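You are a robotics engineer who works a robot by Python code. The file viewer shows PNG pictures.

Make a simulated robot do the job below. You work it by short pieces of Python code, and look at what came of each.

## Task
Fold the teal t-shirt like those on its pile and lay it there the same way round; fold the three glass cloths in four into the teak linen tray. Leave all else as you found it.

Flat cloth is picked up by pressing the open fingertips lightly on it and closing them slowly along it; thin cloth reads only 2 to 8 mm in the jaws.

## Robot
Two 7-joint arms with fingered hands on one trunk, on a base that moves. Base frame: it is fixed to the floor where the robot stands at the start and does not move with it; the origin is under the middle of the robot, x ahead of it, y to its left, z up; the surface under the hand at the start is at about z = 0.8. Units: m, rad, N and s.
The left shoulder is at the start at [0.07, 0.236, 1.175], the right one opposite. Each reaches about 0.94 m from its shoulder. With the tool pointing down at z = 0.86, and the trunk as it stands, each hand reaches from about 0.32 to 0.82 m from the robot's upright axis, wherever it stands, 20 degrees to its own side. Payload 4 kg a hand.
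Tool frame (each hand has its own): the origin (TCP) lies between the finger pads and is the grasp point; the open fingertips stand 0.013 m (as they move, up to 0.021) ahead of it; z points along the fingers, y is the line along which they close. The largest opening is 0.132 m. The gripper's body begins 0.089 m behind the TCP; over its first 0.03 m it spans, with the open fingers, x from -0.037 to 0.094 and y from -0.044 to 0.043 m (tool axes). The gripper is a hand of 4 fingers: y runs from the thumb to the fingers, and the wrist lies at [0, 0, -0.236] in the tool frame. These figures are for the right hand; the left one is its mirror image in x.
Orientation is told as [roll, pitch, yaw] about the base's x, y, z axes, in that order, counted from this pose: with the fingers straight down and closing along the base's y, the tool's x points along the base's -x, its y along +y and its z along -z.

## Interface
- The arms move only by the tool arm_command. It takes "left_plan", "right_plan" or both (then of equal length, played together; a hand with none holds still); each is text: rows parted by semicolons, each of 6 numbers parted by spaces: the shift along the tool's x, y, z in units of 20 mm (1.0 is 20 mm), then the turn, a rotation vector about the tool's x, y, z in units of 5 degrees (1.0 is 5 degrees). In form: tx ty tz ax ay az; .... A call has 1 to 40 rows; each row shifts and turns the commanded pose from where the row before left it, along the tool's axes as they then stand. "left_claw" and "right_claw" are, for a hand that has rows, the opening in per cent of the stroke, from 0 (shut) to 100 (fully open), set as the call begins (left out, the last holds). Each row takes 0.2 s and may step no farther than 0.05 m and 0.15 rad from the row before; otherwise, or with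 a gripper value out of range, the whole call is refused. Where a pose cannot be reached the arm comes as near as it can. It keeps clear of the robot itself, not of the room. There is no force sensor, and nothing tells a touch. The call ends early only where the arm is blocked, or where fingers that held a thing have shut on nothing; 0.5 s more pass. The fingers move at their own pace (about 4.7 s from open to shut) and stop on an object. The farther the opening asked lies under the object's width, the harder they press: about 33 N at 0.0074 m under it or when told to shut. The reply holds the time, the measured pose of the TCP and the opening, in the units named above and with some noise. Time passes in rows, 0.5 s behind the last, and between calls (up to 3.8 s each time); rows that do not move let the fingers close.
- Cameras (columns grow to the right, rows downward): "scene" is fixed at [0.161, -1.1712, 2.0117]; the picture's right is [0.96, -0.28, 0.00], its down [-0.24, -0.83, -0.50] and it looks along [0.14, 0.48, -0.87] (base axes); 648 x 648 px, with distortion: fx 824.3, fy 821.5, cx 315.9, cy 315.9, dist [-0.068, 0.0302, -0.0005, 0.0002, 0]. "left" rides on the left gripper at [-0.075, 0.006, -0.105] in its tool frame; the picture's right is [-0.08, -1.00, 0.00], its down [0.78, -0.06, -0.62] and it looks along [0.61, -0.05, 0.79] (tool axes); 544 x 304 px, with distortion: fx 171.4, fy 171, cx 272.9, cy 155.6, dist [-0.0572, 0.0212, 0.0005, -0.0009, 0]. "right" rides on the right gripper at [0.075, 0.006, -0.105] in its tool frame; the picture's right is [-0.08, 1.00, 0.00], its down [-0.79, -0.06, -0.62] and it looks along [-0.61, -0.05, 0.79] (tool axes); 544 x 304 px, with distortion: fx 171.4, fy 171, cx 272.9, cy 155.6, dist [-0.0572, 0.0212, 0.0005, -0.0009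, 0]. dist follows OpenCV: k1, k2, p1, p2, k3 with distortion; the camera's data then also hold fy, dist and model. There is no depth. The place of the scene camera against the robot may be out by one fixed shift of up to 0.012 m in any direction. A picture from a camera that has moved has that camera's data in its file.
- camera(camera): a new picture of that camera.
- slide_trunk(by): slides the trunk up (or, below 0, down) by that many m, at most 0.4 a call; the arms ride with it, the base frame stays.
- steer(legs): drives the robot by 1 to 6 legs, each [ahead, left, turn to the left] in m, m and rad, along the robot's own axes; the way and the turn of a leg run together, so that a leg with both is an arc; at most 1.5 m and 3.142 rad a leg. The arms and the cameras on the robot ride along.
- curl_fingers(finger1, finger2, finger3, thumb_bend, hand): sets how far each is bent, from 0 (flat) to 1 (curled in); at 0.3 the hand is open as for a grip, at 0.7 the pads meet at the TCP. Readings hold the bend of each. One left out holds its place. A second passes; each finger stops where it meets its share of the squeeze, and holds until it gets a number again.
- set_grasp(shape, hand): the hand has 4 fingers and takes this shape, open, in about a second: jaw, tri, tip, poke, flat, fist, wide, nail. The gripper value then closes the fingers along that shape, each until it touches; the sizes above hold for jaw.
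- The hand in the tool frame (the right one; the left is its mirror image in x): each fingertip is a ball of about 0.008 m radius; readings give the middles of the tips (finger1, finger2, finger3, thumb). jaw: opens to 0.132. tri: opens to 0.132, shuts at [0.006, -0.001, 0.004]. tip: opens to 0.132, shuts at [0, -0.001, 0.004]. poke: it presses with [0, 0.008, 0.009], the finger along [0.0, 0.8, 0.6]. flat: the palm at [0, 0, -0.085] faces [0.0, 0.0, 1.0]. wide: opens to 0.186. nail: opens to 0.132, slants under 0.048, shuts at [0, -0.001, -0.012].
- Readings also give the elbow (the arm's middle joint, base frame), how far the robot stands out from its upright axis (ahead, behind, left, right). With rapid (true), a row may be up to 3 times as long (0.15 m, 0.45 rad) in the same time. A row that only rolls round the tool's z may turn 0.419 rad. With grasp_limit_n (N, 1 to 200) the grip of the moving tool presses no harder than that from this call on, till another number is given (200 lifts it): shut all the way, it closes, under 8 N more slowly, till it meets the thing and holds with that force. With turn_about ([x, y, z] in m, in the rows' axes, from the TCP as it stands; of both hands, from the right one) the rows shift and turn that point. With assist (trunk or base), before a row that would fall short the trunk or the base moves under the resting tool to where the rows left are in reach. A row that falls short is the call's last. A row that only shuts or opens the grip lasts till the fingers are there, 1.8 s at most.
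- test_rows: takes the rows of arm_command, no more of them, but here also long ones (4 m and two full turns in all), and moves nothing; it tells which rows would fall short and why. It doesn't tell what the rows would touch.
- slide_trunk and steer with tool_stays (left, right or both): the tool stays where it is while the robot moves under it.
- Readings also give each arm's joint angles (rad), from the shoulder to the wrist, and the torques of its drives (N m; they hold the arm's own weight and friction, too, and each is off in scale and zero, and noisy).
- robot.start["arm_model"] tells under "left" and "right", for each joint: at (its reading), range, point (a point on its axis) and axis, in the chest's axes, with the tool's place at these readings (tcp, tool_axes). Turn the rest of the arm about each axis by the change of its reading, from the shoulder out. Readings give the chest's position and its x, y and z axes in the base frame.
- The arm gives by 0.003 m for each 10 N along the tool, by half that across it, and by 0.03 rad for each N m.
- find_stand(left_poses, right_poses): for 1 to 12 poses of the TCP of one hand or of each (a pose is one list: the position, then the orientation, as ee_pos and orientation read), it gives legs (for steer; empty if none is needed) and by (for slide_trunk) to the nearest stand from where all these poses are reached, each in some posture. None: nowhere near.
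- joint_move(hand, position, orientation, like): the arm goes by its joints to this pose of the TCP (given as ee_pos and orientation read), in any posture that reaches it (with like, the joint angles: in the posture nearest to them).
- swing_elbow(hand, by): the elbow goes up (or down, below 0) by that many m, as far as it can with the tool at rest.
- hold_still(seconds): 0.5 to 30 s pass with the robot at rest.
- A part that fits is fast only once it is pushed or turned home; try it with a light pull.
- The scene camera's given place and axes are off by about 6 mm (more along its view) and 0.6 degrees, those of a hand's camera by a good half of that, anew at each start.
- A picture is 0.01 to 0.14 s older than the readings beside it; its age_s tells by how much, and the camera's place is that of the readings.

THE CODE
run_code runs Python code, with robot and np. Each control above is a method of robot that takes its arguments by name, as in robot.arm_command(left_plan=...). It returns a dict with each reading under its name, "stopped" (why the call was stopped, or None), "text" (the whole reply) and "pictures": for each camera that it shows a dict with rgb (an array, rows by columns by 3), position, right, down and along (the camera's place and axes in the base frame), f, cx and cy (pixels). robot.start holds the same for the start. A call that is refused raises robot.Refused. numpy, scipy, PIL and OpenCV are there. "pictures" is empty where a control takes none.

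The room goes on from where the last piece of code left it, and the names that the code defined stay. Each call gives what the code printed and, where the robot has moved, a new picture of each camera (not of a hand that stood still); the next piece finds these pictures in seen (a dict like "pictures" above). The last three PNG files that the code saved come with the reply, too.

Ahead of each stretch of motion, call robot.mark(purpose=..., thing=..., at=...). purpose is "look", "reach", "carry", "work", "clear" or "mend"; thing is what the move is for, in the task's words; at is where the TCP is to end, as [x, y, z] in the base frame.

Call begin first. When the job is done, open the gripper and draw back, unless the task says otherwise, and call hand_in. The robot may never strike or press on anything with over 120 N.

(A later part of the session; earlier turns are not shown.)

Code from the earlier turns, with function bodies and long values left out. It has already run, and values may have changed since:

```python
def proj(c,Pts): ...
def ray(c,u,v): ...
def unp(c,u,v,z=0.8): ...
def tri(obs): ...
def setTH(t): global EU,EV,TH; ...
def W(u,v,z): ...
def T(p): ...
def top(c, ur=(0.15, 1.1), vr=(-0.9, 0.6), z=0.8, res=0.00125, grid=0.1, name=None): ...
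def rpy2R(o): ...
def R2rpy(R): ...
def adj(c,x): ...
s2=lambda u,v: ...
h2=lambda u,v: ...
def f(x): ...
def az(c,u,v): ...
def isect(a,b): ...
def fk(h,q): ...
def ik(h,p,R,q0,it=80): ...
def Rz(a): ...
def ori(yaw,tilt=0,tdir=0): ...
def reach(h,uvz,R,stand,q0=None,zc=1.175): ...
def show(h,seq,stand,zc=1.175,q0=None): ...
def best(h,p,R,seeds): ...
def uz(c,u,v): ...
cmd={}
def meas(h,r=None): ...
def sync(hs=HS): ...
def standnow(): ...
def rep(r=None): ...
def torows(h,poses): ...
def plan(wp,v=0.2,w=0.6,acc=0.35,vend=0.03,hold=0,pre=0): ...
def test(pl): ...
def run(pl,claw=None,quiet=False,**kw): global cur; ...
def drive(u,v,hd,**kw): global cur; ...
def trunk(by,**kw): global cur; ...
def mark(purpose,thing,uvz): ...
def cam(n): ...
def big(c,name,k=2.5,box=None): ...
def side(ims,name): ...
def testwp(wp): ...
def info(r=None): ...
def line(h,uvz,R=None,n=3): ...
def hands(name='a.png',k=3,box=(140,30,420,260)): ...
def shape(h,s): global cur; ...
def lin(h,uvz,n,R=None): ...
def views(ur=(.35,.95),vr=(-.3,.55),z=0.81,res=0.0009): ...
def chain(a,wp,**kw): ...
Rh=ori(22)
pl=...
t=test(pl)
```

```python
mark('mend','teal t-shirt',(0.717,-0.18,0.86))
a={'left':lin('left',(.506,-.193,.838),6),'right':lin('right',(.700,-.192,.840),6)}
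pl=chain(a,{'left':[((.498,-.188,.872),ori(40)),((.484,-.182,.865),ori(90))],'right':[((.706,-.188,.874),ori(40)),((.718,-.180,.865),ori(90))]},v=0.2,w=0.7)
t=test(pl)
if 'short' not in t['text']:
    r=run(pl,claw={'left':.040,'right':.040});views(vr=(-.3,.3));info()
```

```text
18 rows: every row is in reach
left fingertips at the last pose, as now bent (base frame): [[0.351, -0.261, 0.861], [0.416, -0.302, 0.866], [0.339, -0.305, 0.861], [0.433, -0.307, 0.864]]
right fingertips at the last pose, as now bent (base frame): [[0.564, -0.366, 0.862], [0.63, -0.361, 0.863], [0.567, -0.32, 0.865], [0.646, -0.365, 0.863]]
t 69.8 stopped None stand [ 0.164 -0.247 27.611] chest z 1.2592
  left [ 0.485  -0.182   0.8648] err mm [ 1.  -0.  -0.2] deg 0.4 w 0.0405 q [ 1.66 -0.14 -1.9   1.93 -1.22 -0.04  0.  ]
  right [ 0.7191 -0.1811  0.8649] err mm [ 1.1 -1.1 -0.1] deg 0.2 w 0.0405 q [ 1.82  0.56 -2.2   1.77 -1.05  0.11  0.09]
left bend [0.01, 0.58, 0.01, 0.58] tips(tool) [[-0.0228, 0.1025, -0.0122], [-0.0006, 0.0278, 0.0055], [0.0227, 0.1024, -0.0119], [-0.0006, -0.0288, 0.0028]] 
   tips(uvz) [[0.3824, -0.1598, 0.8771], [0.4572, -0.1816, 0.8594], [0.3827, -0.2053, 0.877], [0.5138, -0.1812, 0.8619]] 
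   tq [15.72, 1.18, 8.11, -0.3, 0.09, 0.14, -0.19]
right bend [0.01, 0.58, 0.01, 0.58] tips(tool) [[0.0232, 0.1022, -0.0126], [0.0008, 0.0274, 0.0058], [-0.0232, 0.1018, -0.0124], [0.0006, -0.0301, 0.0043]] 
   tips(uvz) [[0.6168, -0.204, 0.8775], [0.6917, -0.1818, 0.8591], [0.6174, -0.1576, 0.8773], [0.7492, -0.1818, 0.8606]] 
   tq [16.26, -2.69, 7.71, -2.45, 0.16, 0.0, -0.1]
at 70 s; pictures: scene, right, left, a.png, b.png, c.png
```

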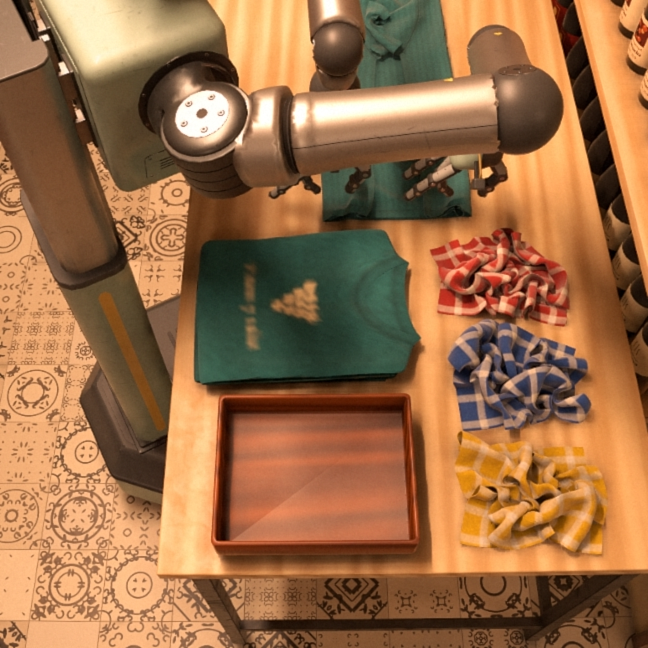

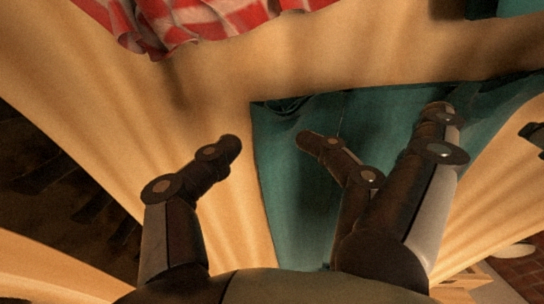

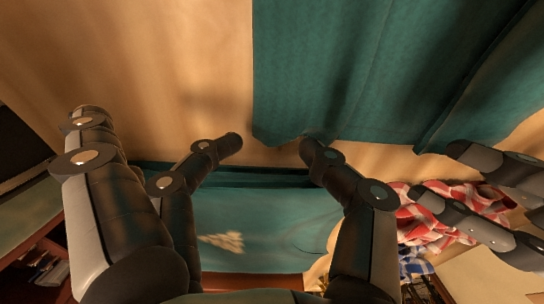

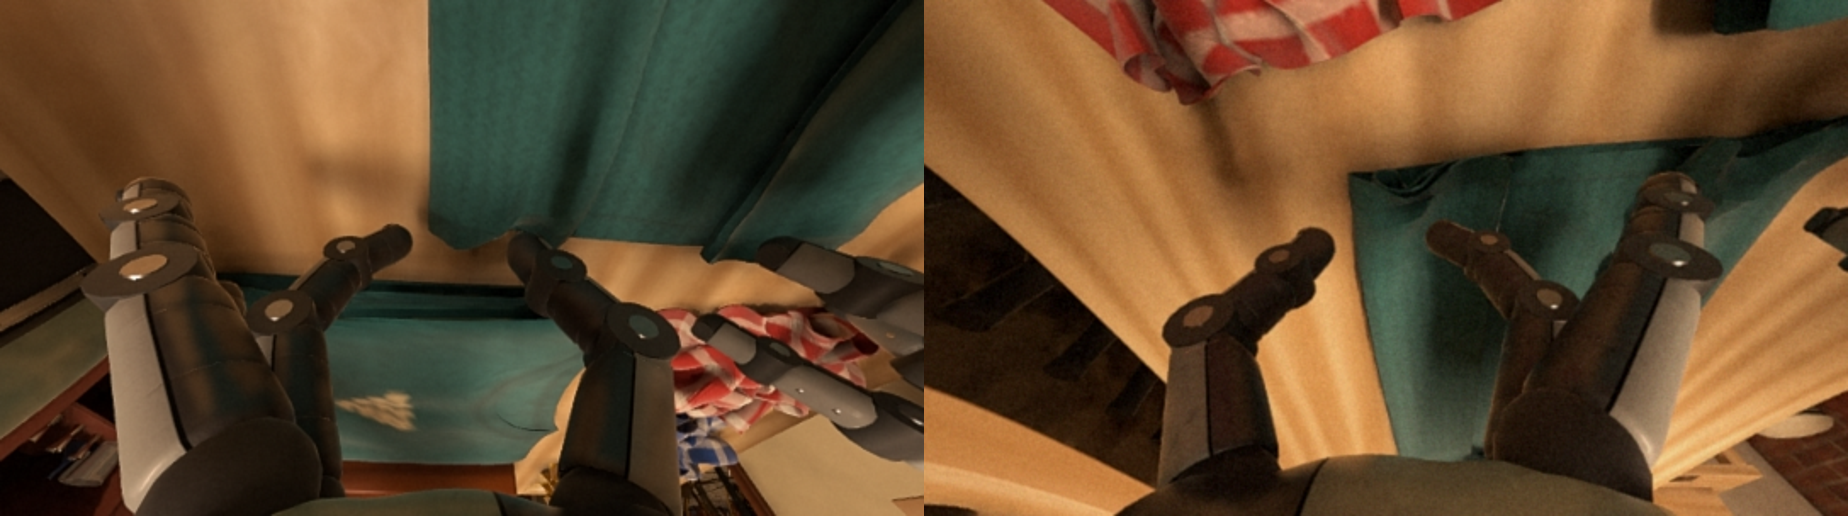

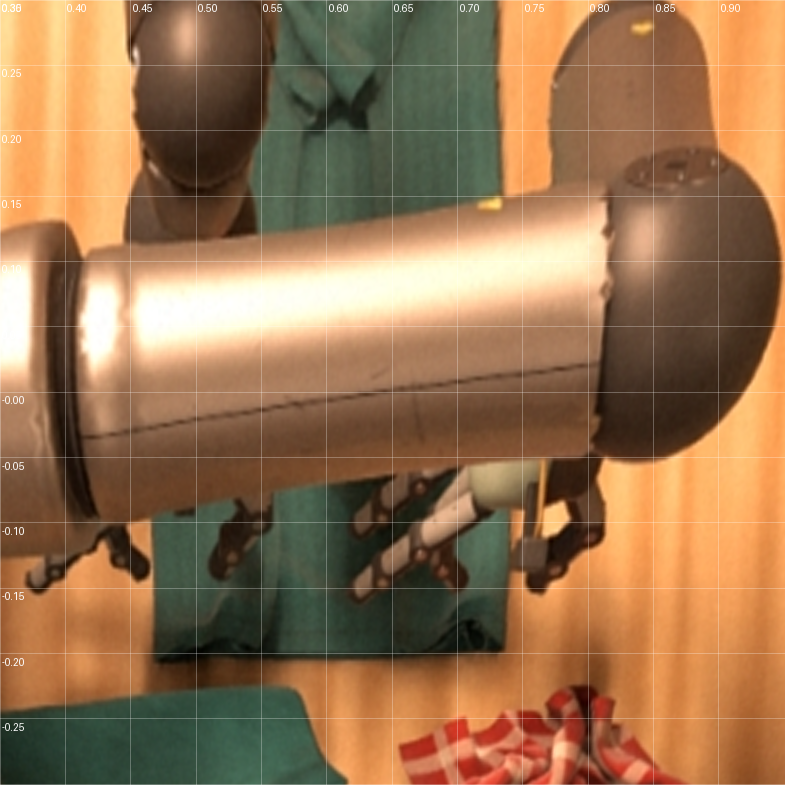

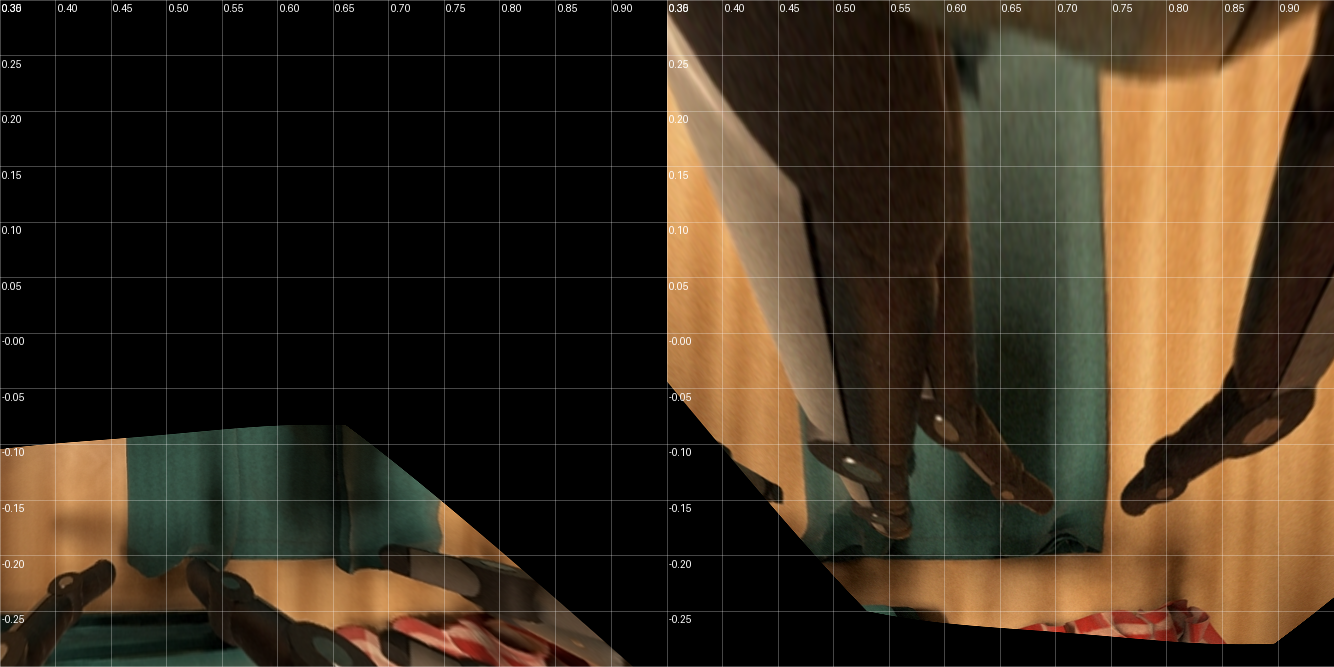

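```python
mark('mend','teal t-shirt',(0.72,-0.177,0.817))
RL=ori(90,0.5,0);RR=ori(90,4.5,180)
pl=plan({'left':[((.485,-.177,.835),RL),((.485,-.177,.812),RL)],'right':[((.720,-.176,.838),RR),((.720,-.176,.8165),RR)]},v=0.08,vend=0.015)
t=test(pl)
if 'short' not in t['text']:
    r=run(pl);info();hands()
```

```text
5 rows: every row is in reach
left fingertips at the last pose, as now bent (base frame): [[0.329, -0.25, 0.823], [0.396, -0.291, 0.807], [0.318, -0.294, 0.823], [0.451, -0.306, 0.81]]
right fingertips at the last pose, as now bent (base frame): [[0.545, -0.357, 0.836], [0.621, -0.354, 0.814], [0.557, -0.313, 0.836], [0.677, -0.369, 0.81]]
t 71.3 stopped None stand [ 0.164 -0.247 27.611] chest z 1.2603
  left [ 0.4873 -0.1773  0.8161] err mm [ 2.3 -0.3  4.1] deg 1.1 w 0.0405 q [ 1.58 -0.16 -2.01  1.87 -1.13 -0.14 -0.05]
  right [ 0.7213 -0.177   0.8199] err mm [ 1.3 -1.   3.4] deg 0.6 w 0.0405 q [ 1.7   0.53 -2.2   1.62 -1.    0.15  0.  ]
left bend [0.01, 0.58, 0.01, 0.58] tips(tool) [[-0.0228, 0.1025, -0.0122], [-0.0006, 0.0278, 0.0055], [0.0227, 0.1024, -0.0119], [-0.0006, -0.0288, 0.0028]] 
   tips(uvz) [[0.3844, -0.1551, 0.8255], [0.4597, -0.1769, 0.8098], [0.3848, -0.2006, 0.8253], [0.5162, -0.1766, 0.8141]] 
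   tq [13.33, -0.17, 4.79, 0.08, 0.31, 0.62, -0.15]
right bend [0.01, 0.58, 0.01, 0.58] tips(tool) [[0.0232, 0.1022, -0.0126], [0.0008, 0.0274, 0.0058], [-0.0232, 0.1018, -0.0124], [-0.0002, -0.0288, 0.0023]] 
   tips(uvz) [[0.6201, -0.1997, 0.8396], [0.6935, -0.1776, 0.8161], [0.6208, -0.1533, 0.8396], [0.7498, -0.1769, 0.8156]] 
   tq [13.59, -2.77, 4.86, -1.46, 0.52, 0.06, -0.23]
at 71 s; pictures: scene, right, left, a.png
```

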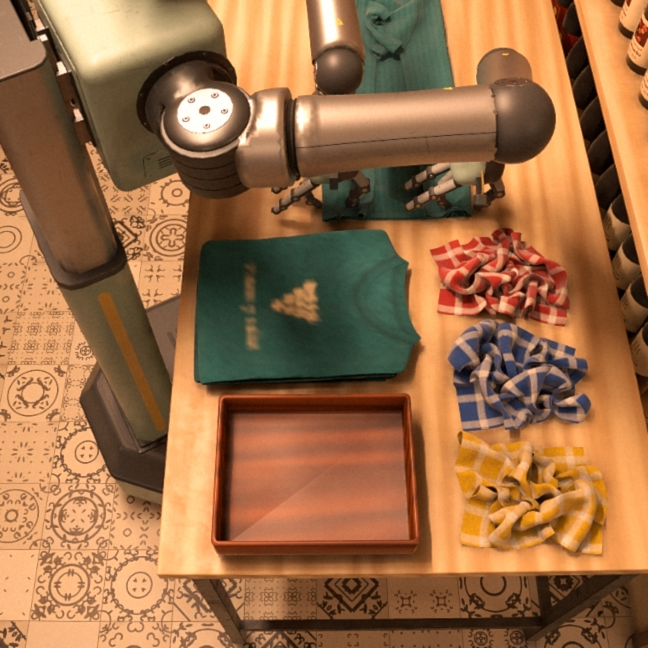

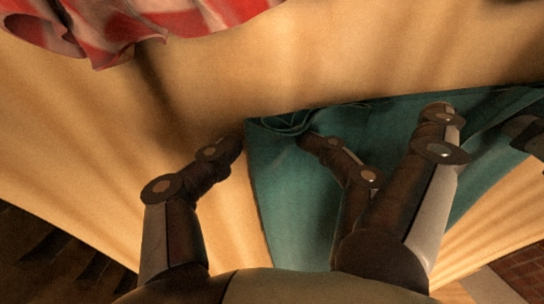

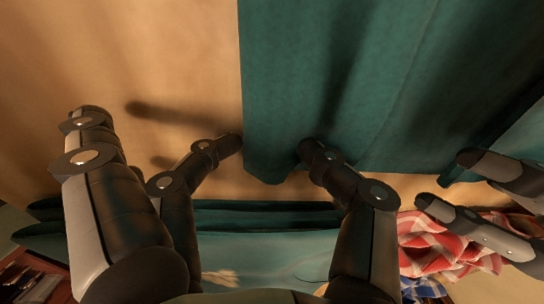

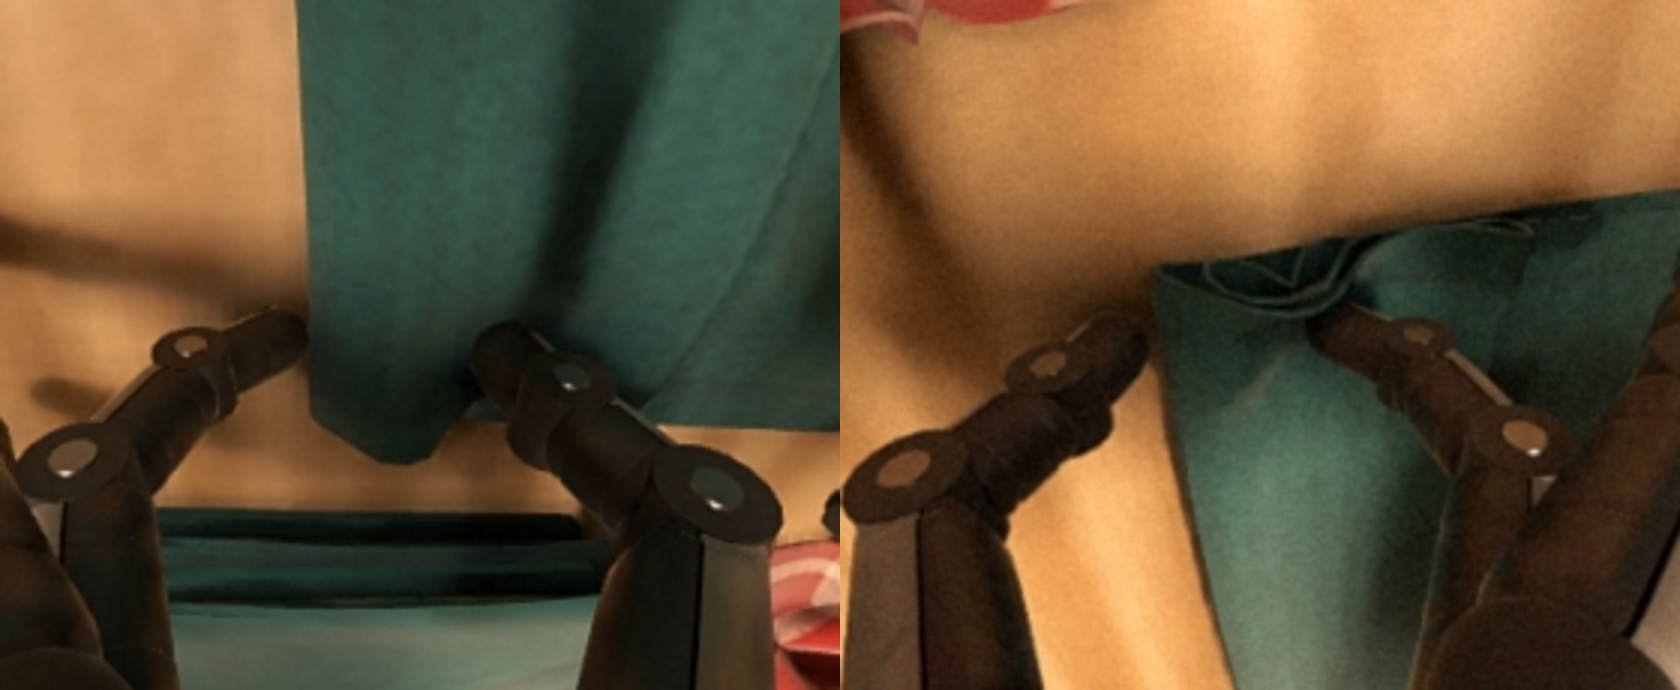

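```python
def seq(h,pts):
    "pts: [(uvz,n,R or None)] straight pieces"
    sv=cmd[h];out=[]
    for p in pts:
        out+=lin(h,p[0],p[1],p[2] if len(p)>2 else None);cmd[h]=out[-1]
    cmd[h]=sv;return out
mark('work','teal t-shirt',(0.712,-0.176,0.818))
r=run({'left':seq('left',[((.492,-.177,.813),6),((.493,-.177,.8155),3)]),'right':seq('right',[((.713,-.176,.817),6),((.712,-.176,.8195),3)])},claw={'left':0,'right':0});info();hands()
```

```text
t 73.6 stopped None stand [ 0.164 -0.247 27.611] chest z 1.2598
  left [ 0.4949 -0.1771  0.8171] err mm [ 1.9 -0.1  1.6] deg 0.7 w 0.0075 q [ 1.59 -0.16 -2.01  1.84 -1.14 -0.12 -0.07]
  right [ 0.7124 -0.1766  0.8213] err mm [ 0.4 -0.6  1.8] deg 0.3 w 0.0065 q [ 1.7   0.53 -2.19  1.65 -1.    0.15  0.02]
left bend [0.07, 0.74, 0.07, 0.62] tips(tool) [[-0.0235, 0.0964, -0.0081], [-0.0001, -0.0007, 0.0031], [0.0233, 0.0968, -0.0084], [0.0, -0.0199, 0.0021]] 
   tips(uvz) [[0.3983, -0.154, 0.8233], [0.4957, -0.177, 0.814], [0.3981, -0.2008, 0.8238], [0.5149, -0.177, 0.8154]] 
   tq [14.22, -1.06, 6.87, -0.1, 0.07, 0.44, -0.15]
right bend [0.01, 0.67, 0.01, 0.67] tips(tool) [[0.0232, 0.1022, -0.0126], [0.0004, 0.0126, 0.0059], [-0.0232, 0.1018, -0.0124], [0.0001, -0.0131, 0.0032]] 
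   tips(uvz) [[0.6115, -0.1996, 0.8421], [0.6993, -0.177, 0.8165], [0.612, -0.1532, 0.8421], [0.7252, -0.1767, 0.817]] 
   tq [15.03, -2.26, 6.03, -2.69, -0.19, -0.31, -0.14]
at 74 s; pictures: scene, right, left, a.png
```

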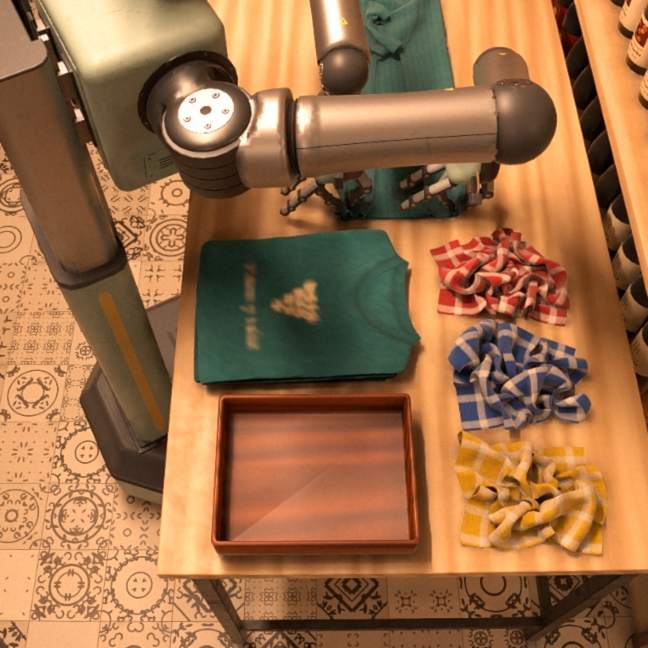

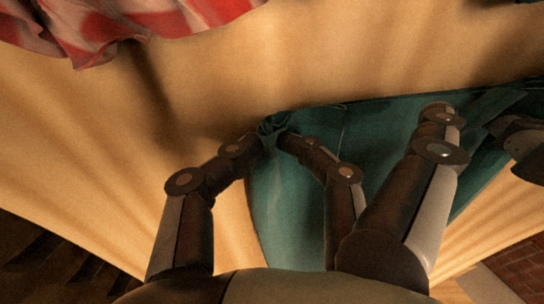

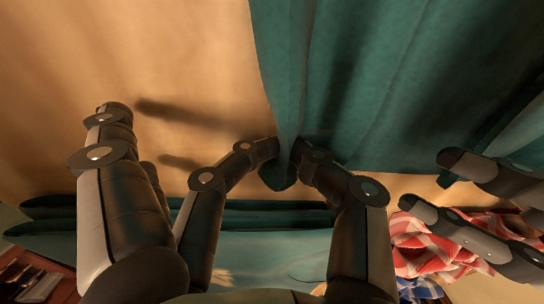

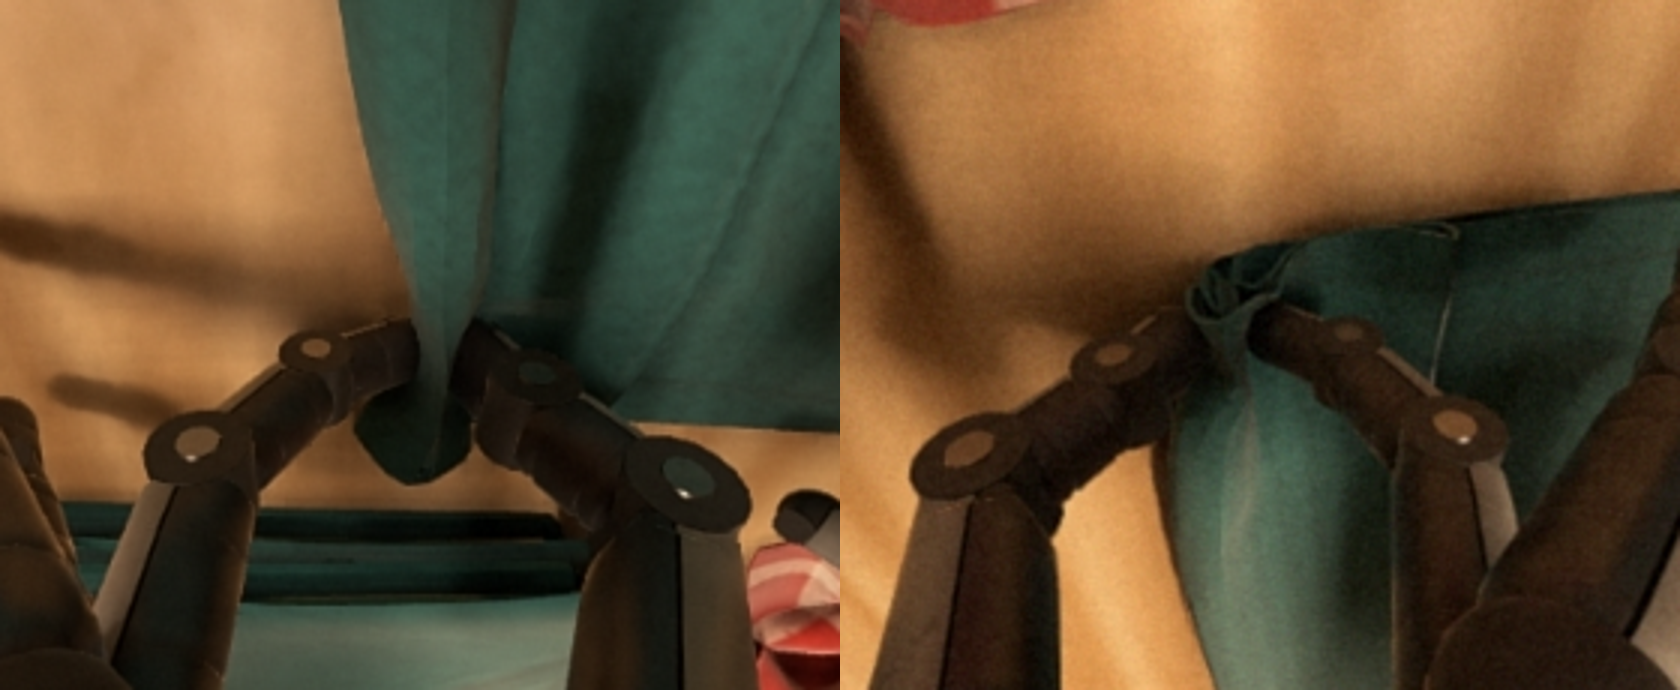

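```python
mark('work','teal t-shirt',(0.712,-0.06,1.01))
Rh=ori(90)
pl=plan({'left':[((.490,-.160,.85),Rh),((.485,-.115,.93),Rh),((.484,-.06,1.01),Rh)],'right':[((.712,-.159,.853),ori(90,3,180)),((.713,-.114,.932),Rh),((.714,-.06,1.012),Rh)]},v=0.14,vend=0.05,pre=2)
t=test(pl)
if 'short' not in t['text']:
    r=run(pl);views();info()
```

```text
12 rows: every row is in reach
left fingertips at the last pose, as now bent (base frame): [[0.37, -0.14, 1.013], [0.453, -0.186, 1.008], [0.357, -0.184, 1.013], [0.471, -0.191, 1.009]]
right fingertips at the last pose, as now bent (base frame): [[0.568, -0.243, 1.024], [0.66, -0.245, 1.007], [0.581, -0.199, 1.024], [0.683, -0.251, 1.008]]
t 77.5 stopped None stand [ 0.164 -0.247 27.611] chest z 1.2602
  left [ 0.4842 -0.059   1.0102] err mm [0.2 1.  0.2] deg 0.3 w 0.0075 q [ 2.04  0.26 -1.82  2.19 -1.2   0.3  -0.12]
  right [ 0.7147 -0.0616  1.0116] err mm [ 0.7 -1.6 -0.4] deg 0.3 w 0.0013 q [ 1.98  0.29 -2.01  1.53 -1.27  0.41  0.12]
left bend [0.27, 0.74, 0.26, 0.62] tips(tool) [[-0.0229, 0.077, 0.0037], [-0.0001, -0.0007, 0.0031], [0.0227, 0.0776, 0.0039], [0.0, -0.0199, 0.0021]] 
   tips(uvz) [[0.4071, -0.0364, 1.0063], [0.4849, -0.0589, 1.0071], [0.4067, -0.082, 1.0061], [0.5041, -0.0589, 1.0081]] 
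   tq [16.49, 1.16, 7.13, -3.39, 0.0, 0.27, -0.19]
right bend [0.27, 0.68, 0.27, 0.7] tips(tool) [[0.0237, 0.078, 0.0024], [0.0001, 0.0126, 0.0037], [-0.0225, 0.0771, 0.0042], [0.0011, -0.0058, 0.0042]] 
   tips(uvz) [[0.6367, -0.0855, 1.0095], [0.7021, -0.0617, 1.008], [0.6375, -0.0393, 1.0077], [0.7205, -0.0627, 1.0074]] 
   tq [17.09, -0.81, 7.74, -4.6, -0.07, -0.21, -0.14]
at 78 s; pictures: scene, right, left, a.png, b.png, c.png
```

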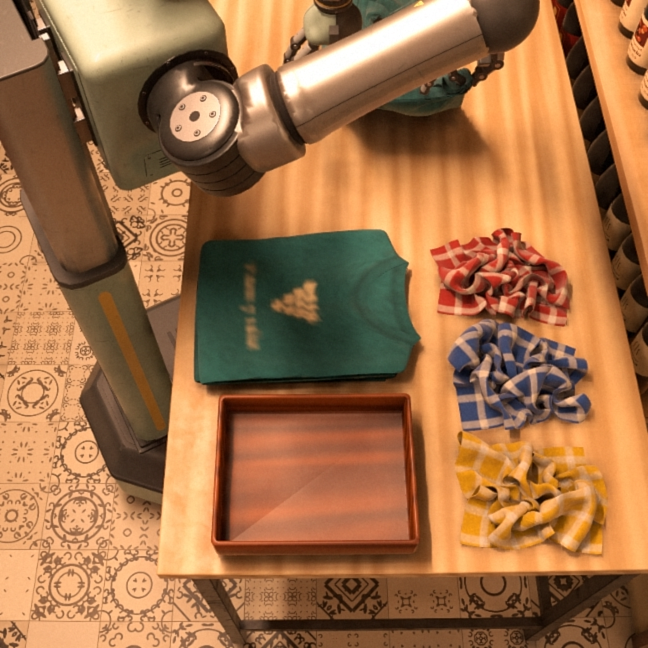

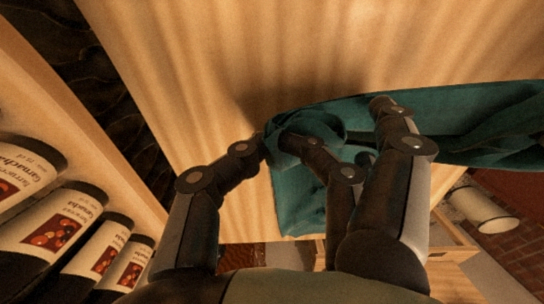

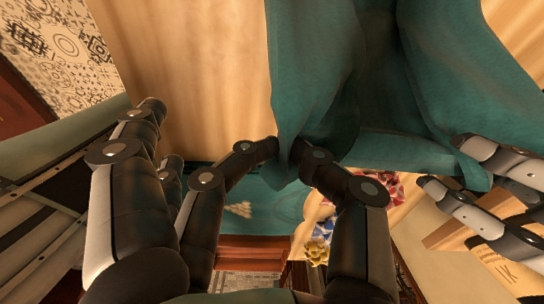

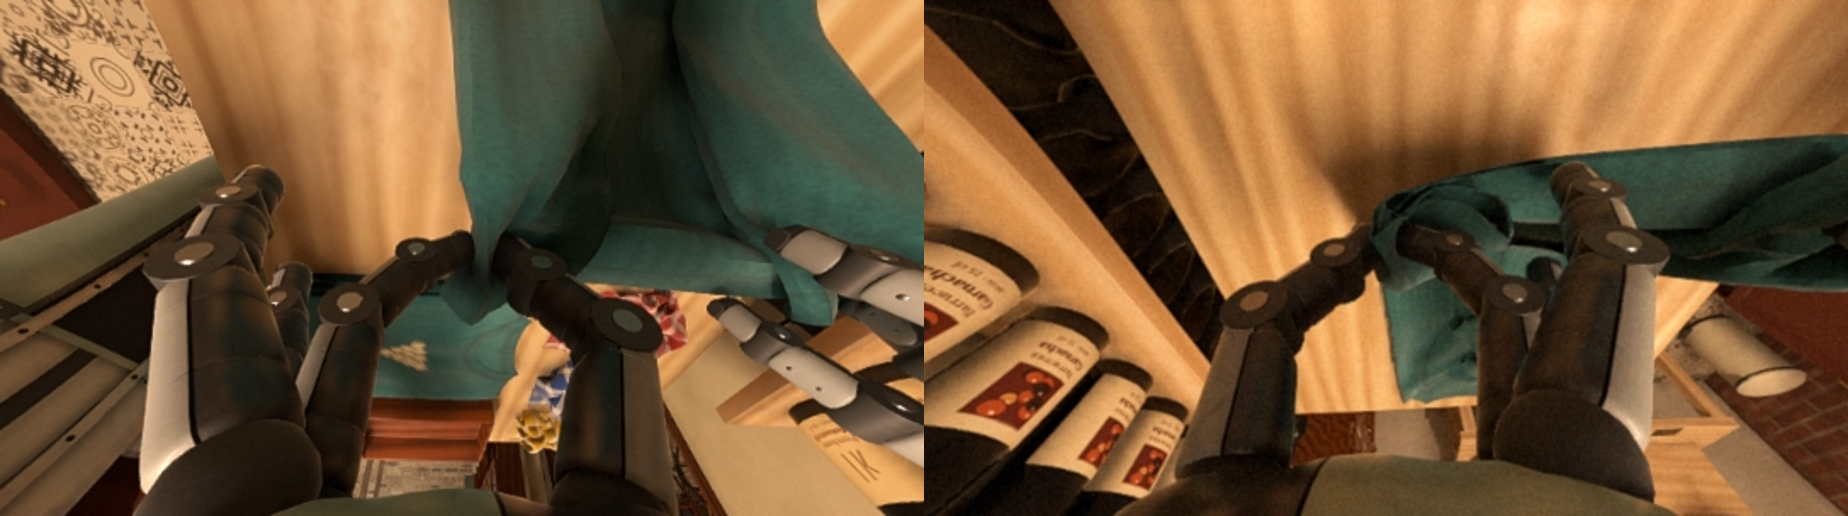

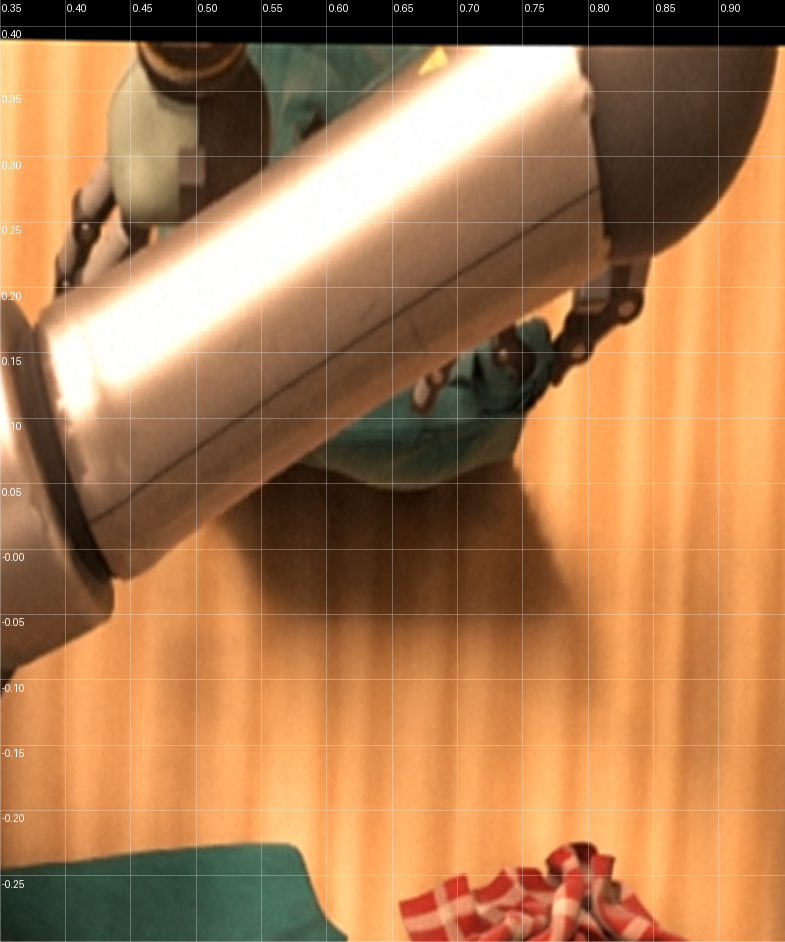

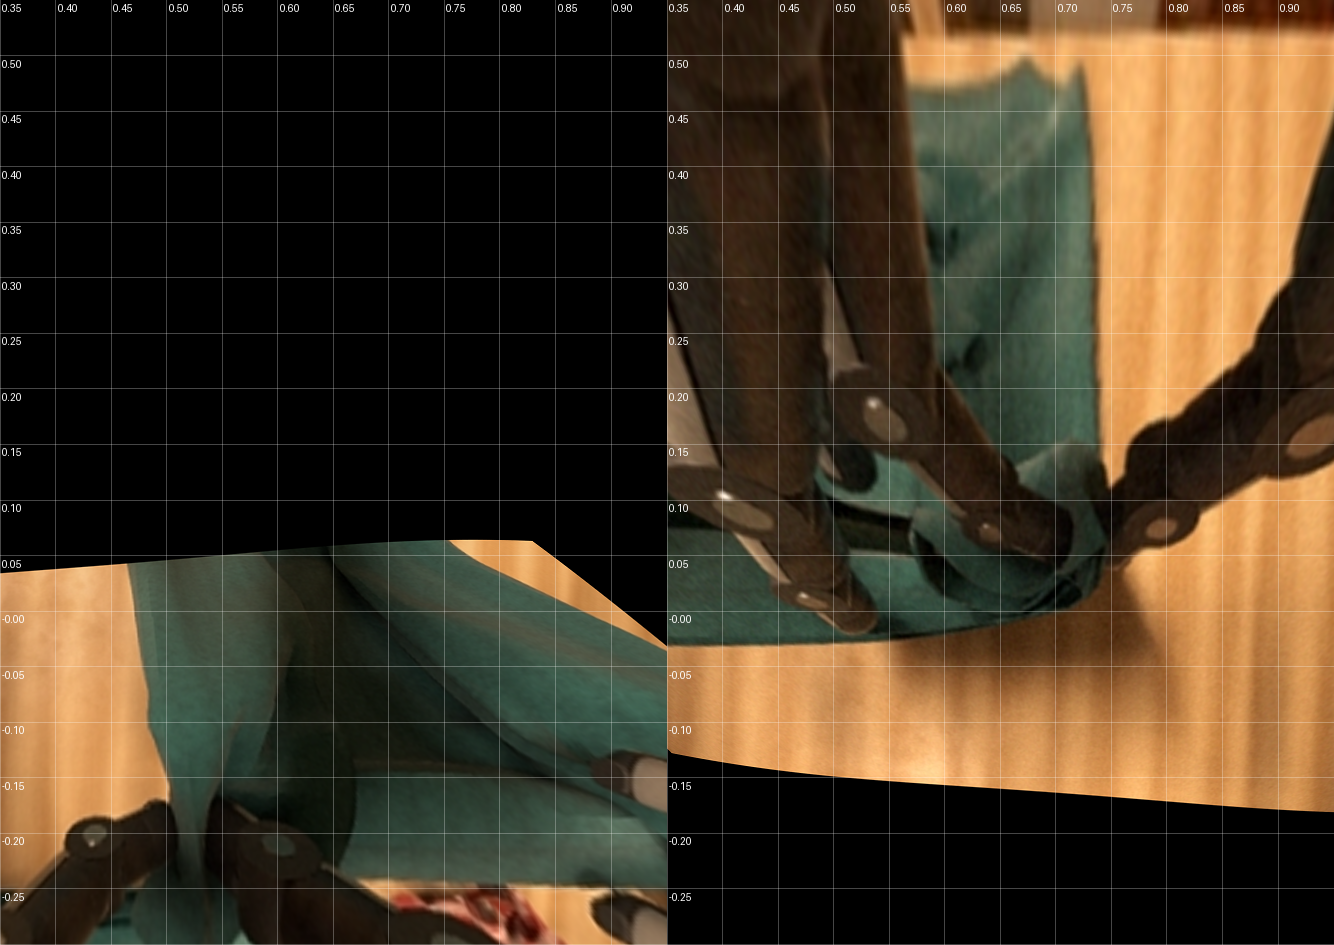

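```python
mark('work','teal t-shirt',(0.712,0.305,1.01))
s=standnow();r=drive(0.166,s[1]+0.365,s[2]);print(r['text'][-200:]);views()
```

```text
t 80.8 stopped None stand [ 0.171  0.112 27.325] chest z 1.26
  left [0.4887 0.3011 1.0106] err mm [0. 0. 0.] deg 0.0 w 0.0075 q [ 2.04  0.26 -1.82  2.19 -1.2   0.3  -0.12]
  right [0.7188 0.2985 1.0115] err mm [0. 0. 0.] deg 0.0 w 0.0013 q [ 1.98  0.29 -2.01  1.53 -1.27  0.41  0.12]
y, heading: [0.1945, 0.0629, 0.209]
stands out: [0.62, 0.29, 0.37, 0.39]
chest position: [0.1982, 0.0643, 1.26]
chest axes: [[0.9774, 0.2114, -0.004], [-0.2114, 0.9774, 0.0001], [0.0039, 0.0008, 1.0]]
at 81 s; pictures: scene, right, left, a.png, b.png, c.png
```

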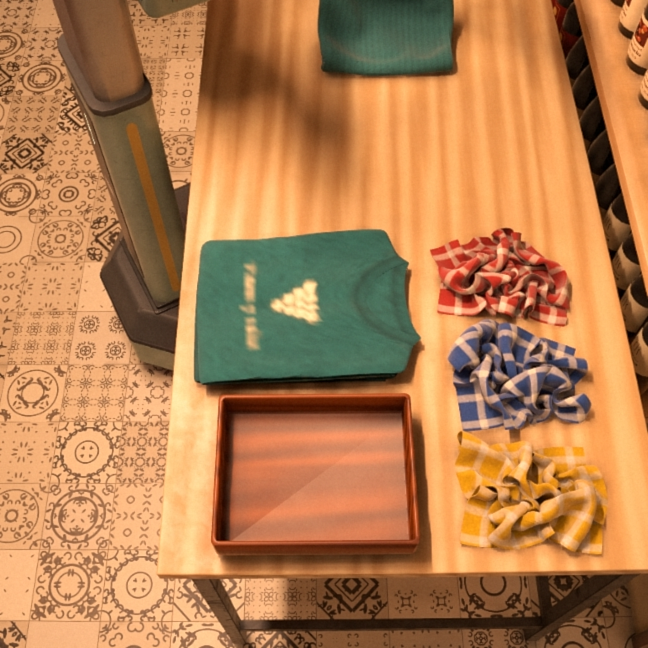

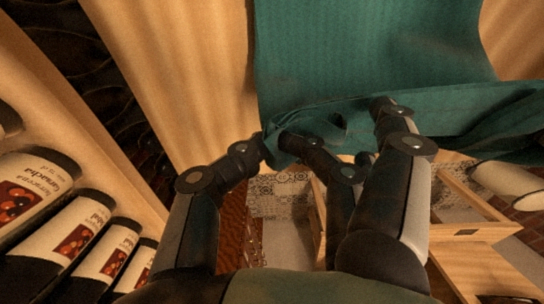

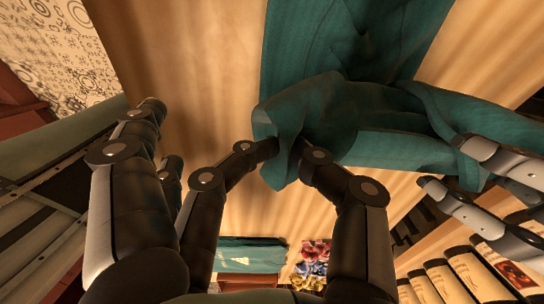

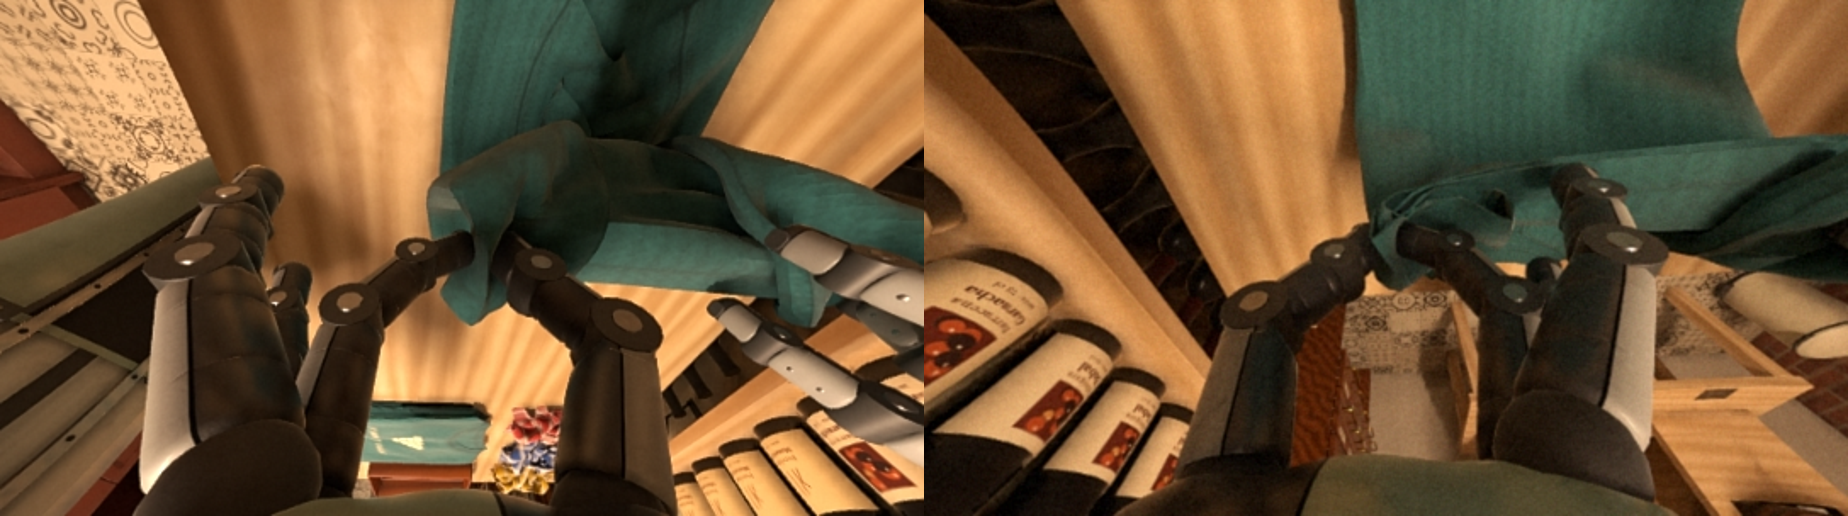

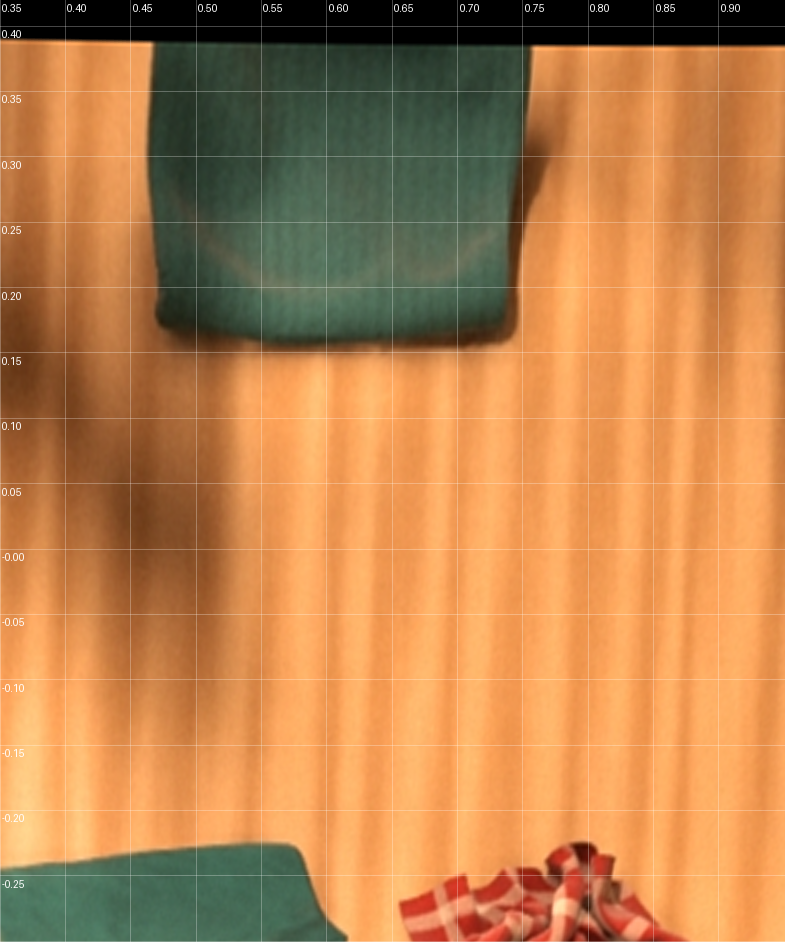

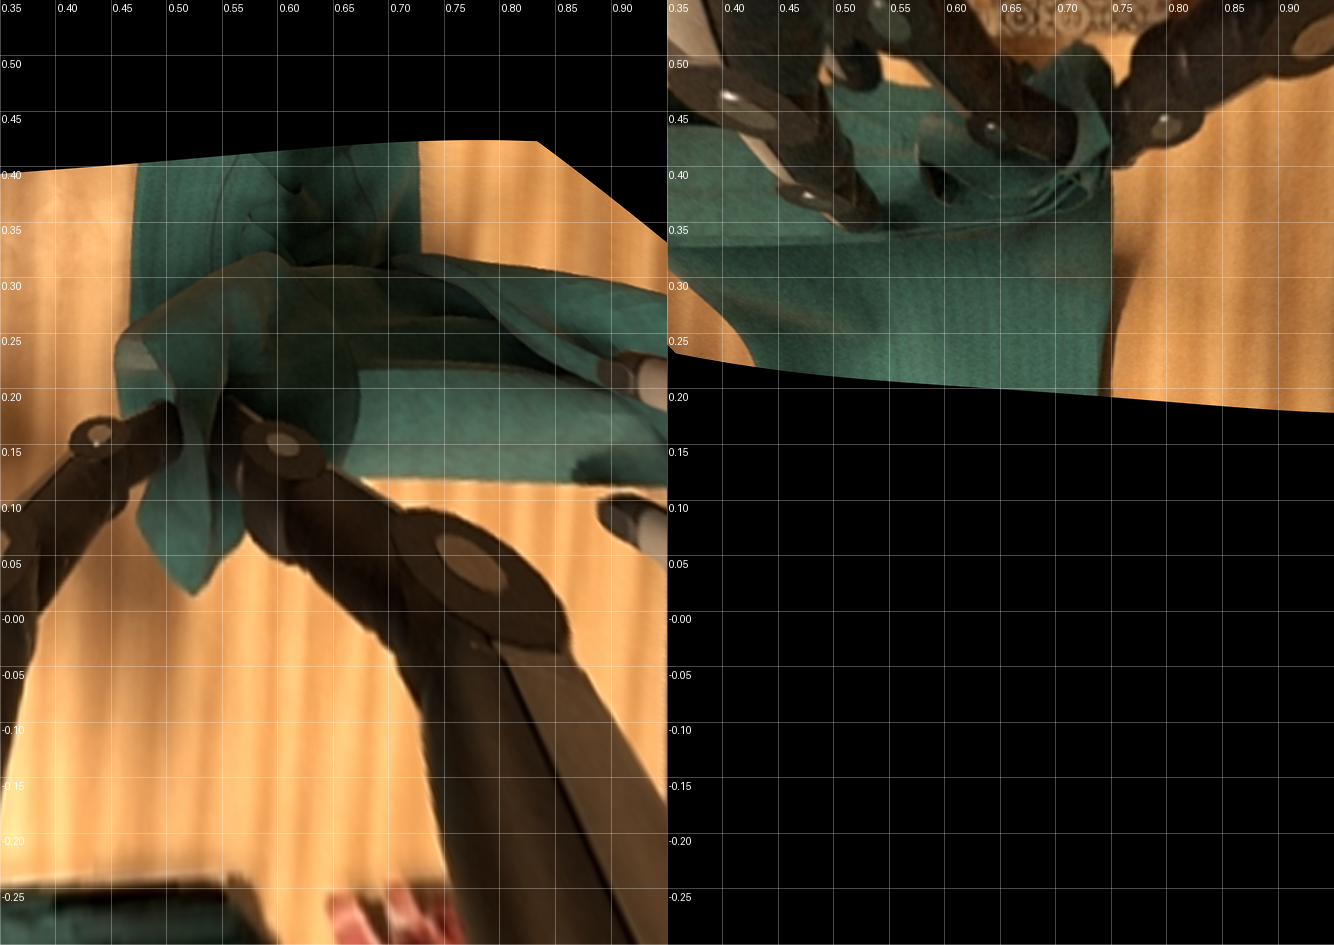

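```python
mark('work','teal t-shirt',(0.714,0.448,0.84))
Rh=ori(90)
pl=plan({'left':[((.485,.352,.955),Rh),((.484,.415,.883),Rh),((.483,.450,.838),Rh)],'right':[((.715,.350,.956),Rh),((.713,.413,.884),Rh),((.712,.448,.840),Rh)]},v=0.12)
t=test(pl)
if 'short' not in t['text']:
    r=run(pl);views(vr=(0,.58),res=0.0007)
```

```text
11 rows: every row is in reach
left fingertips at the last pose, as now bent (base frame): [[0.517, 0.348, 0.834], [0.586, 0.305, 0.835], [0.504, 0.304, 0.834], [0.604, 0.3, 0.836]]
right fingertips at the last pose, as now bent (base frame): [[0.724, 0.241, 0.838], [0.793, 0.246, 0.837], [0.738, 0.285, 0.837], [0.812, 0.241, 0.837]]
t 84.4 stopped None stand [ 0.171  0.112 27.325] chest z 1.261
  left [0.4841 0.4488 0.8379] err mm [ 1.1 -1.2 -0.1] deg 0.4 w 0.0075 q [ 1.75  0.53 -2.18  2.02 -1.03 -0.07 -0.63]
  right [0.7128 0.4479 0.8405] err mm [ 0.8 -0.1  0.5] deg 0.1 w 0.0013 q [ 1.56 -0.3  -2.27  0.62 -1.11  0.54 -0.03]
at 84 s; pictures: scene, right, left, a.png, b.png, c.png
```

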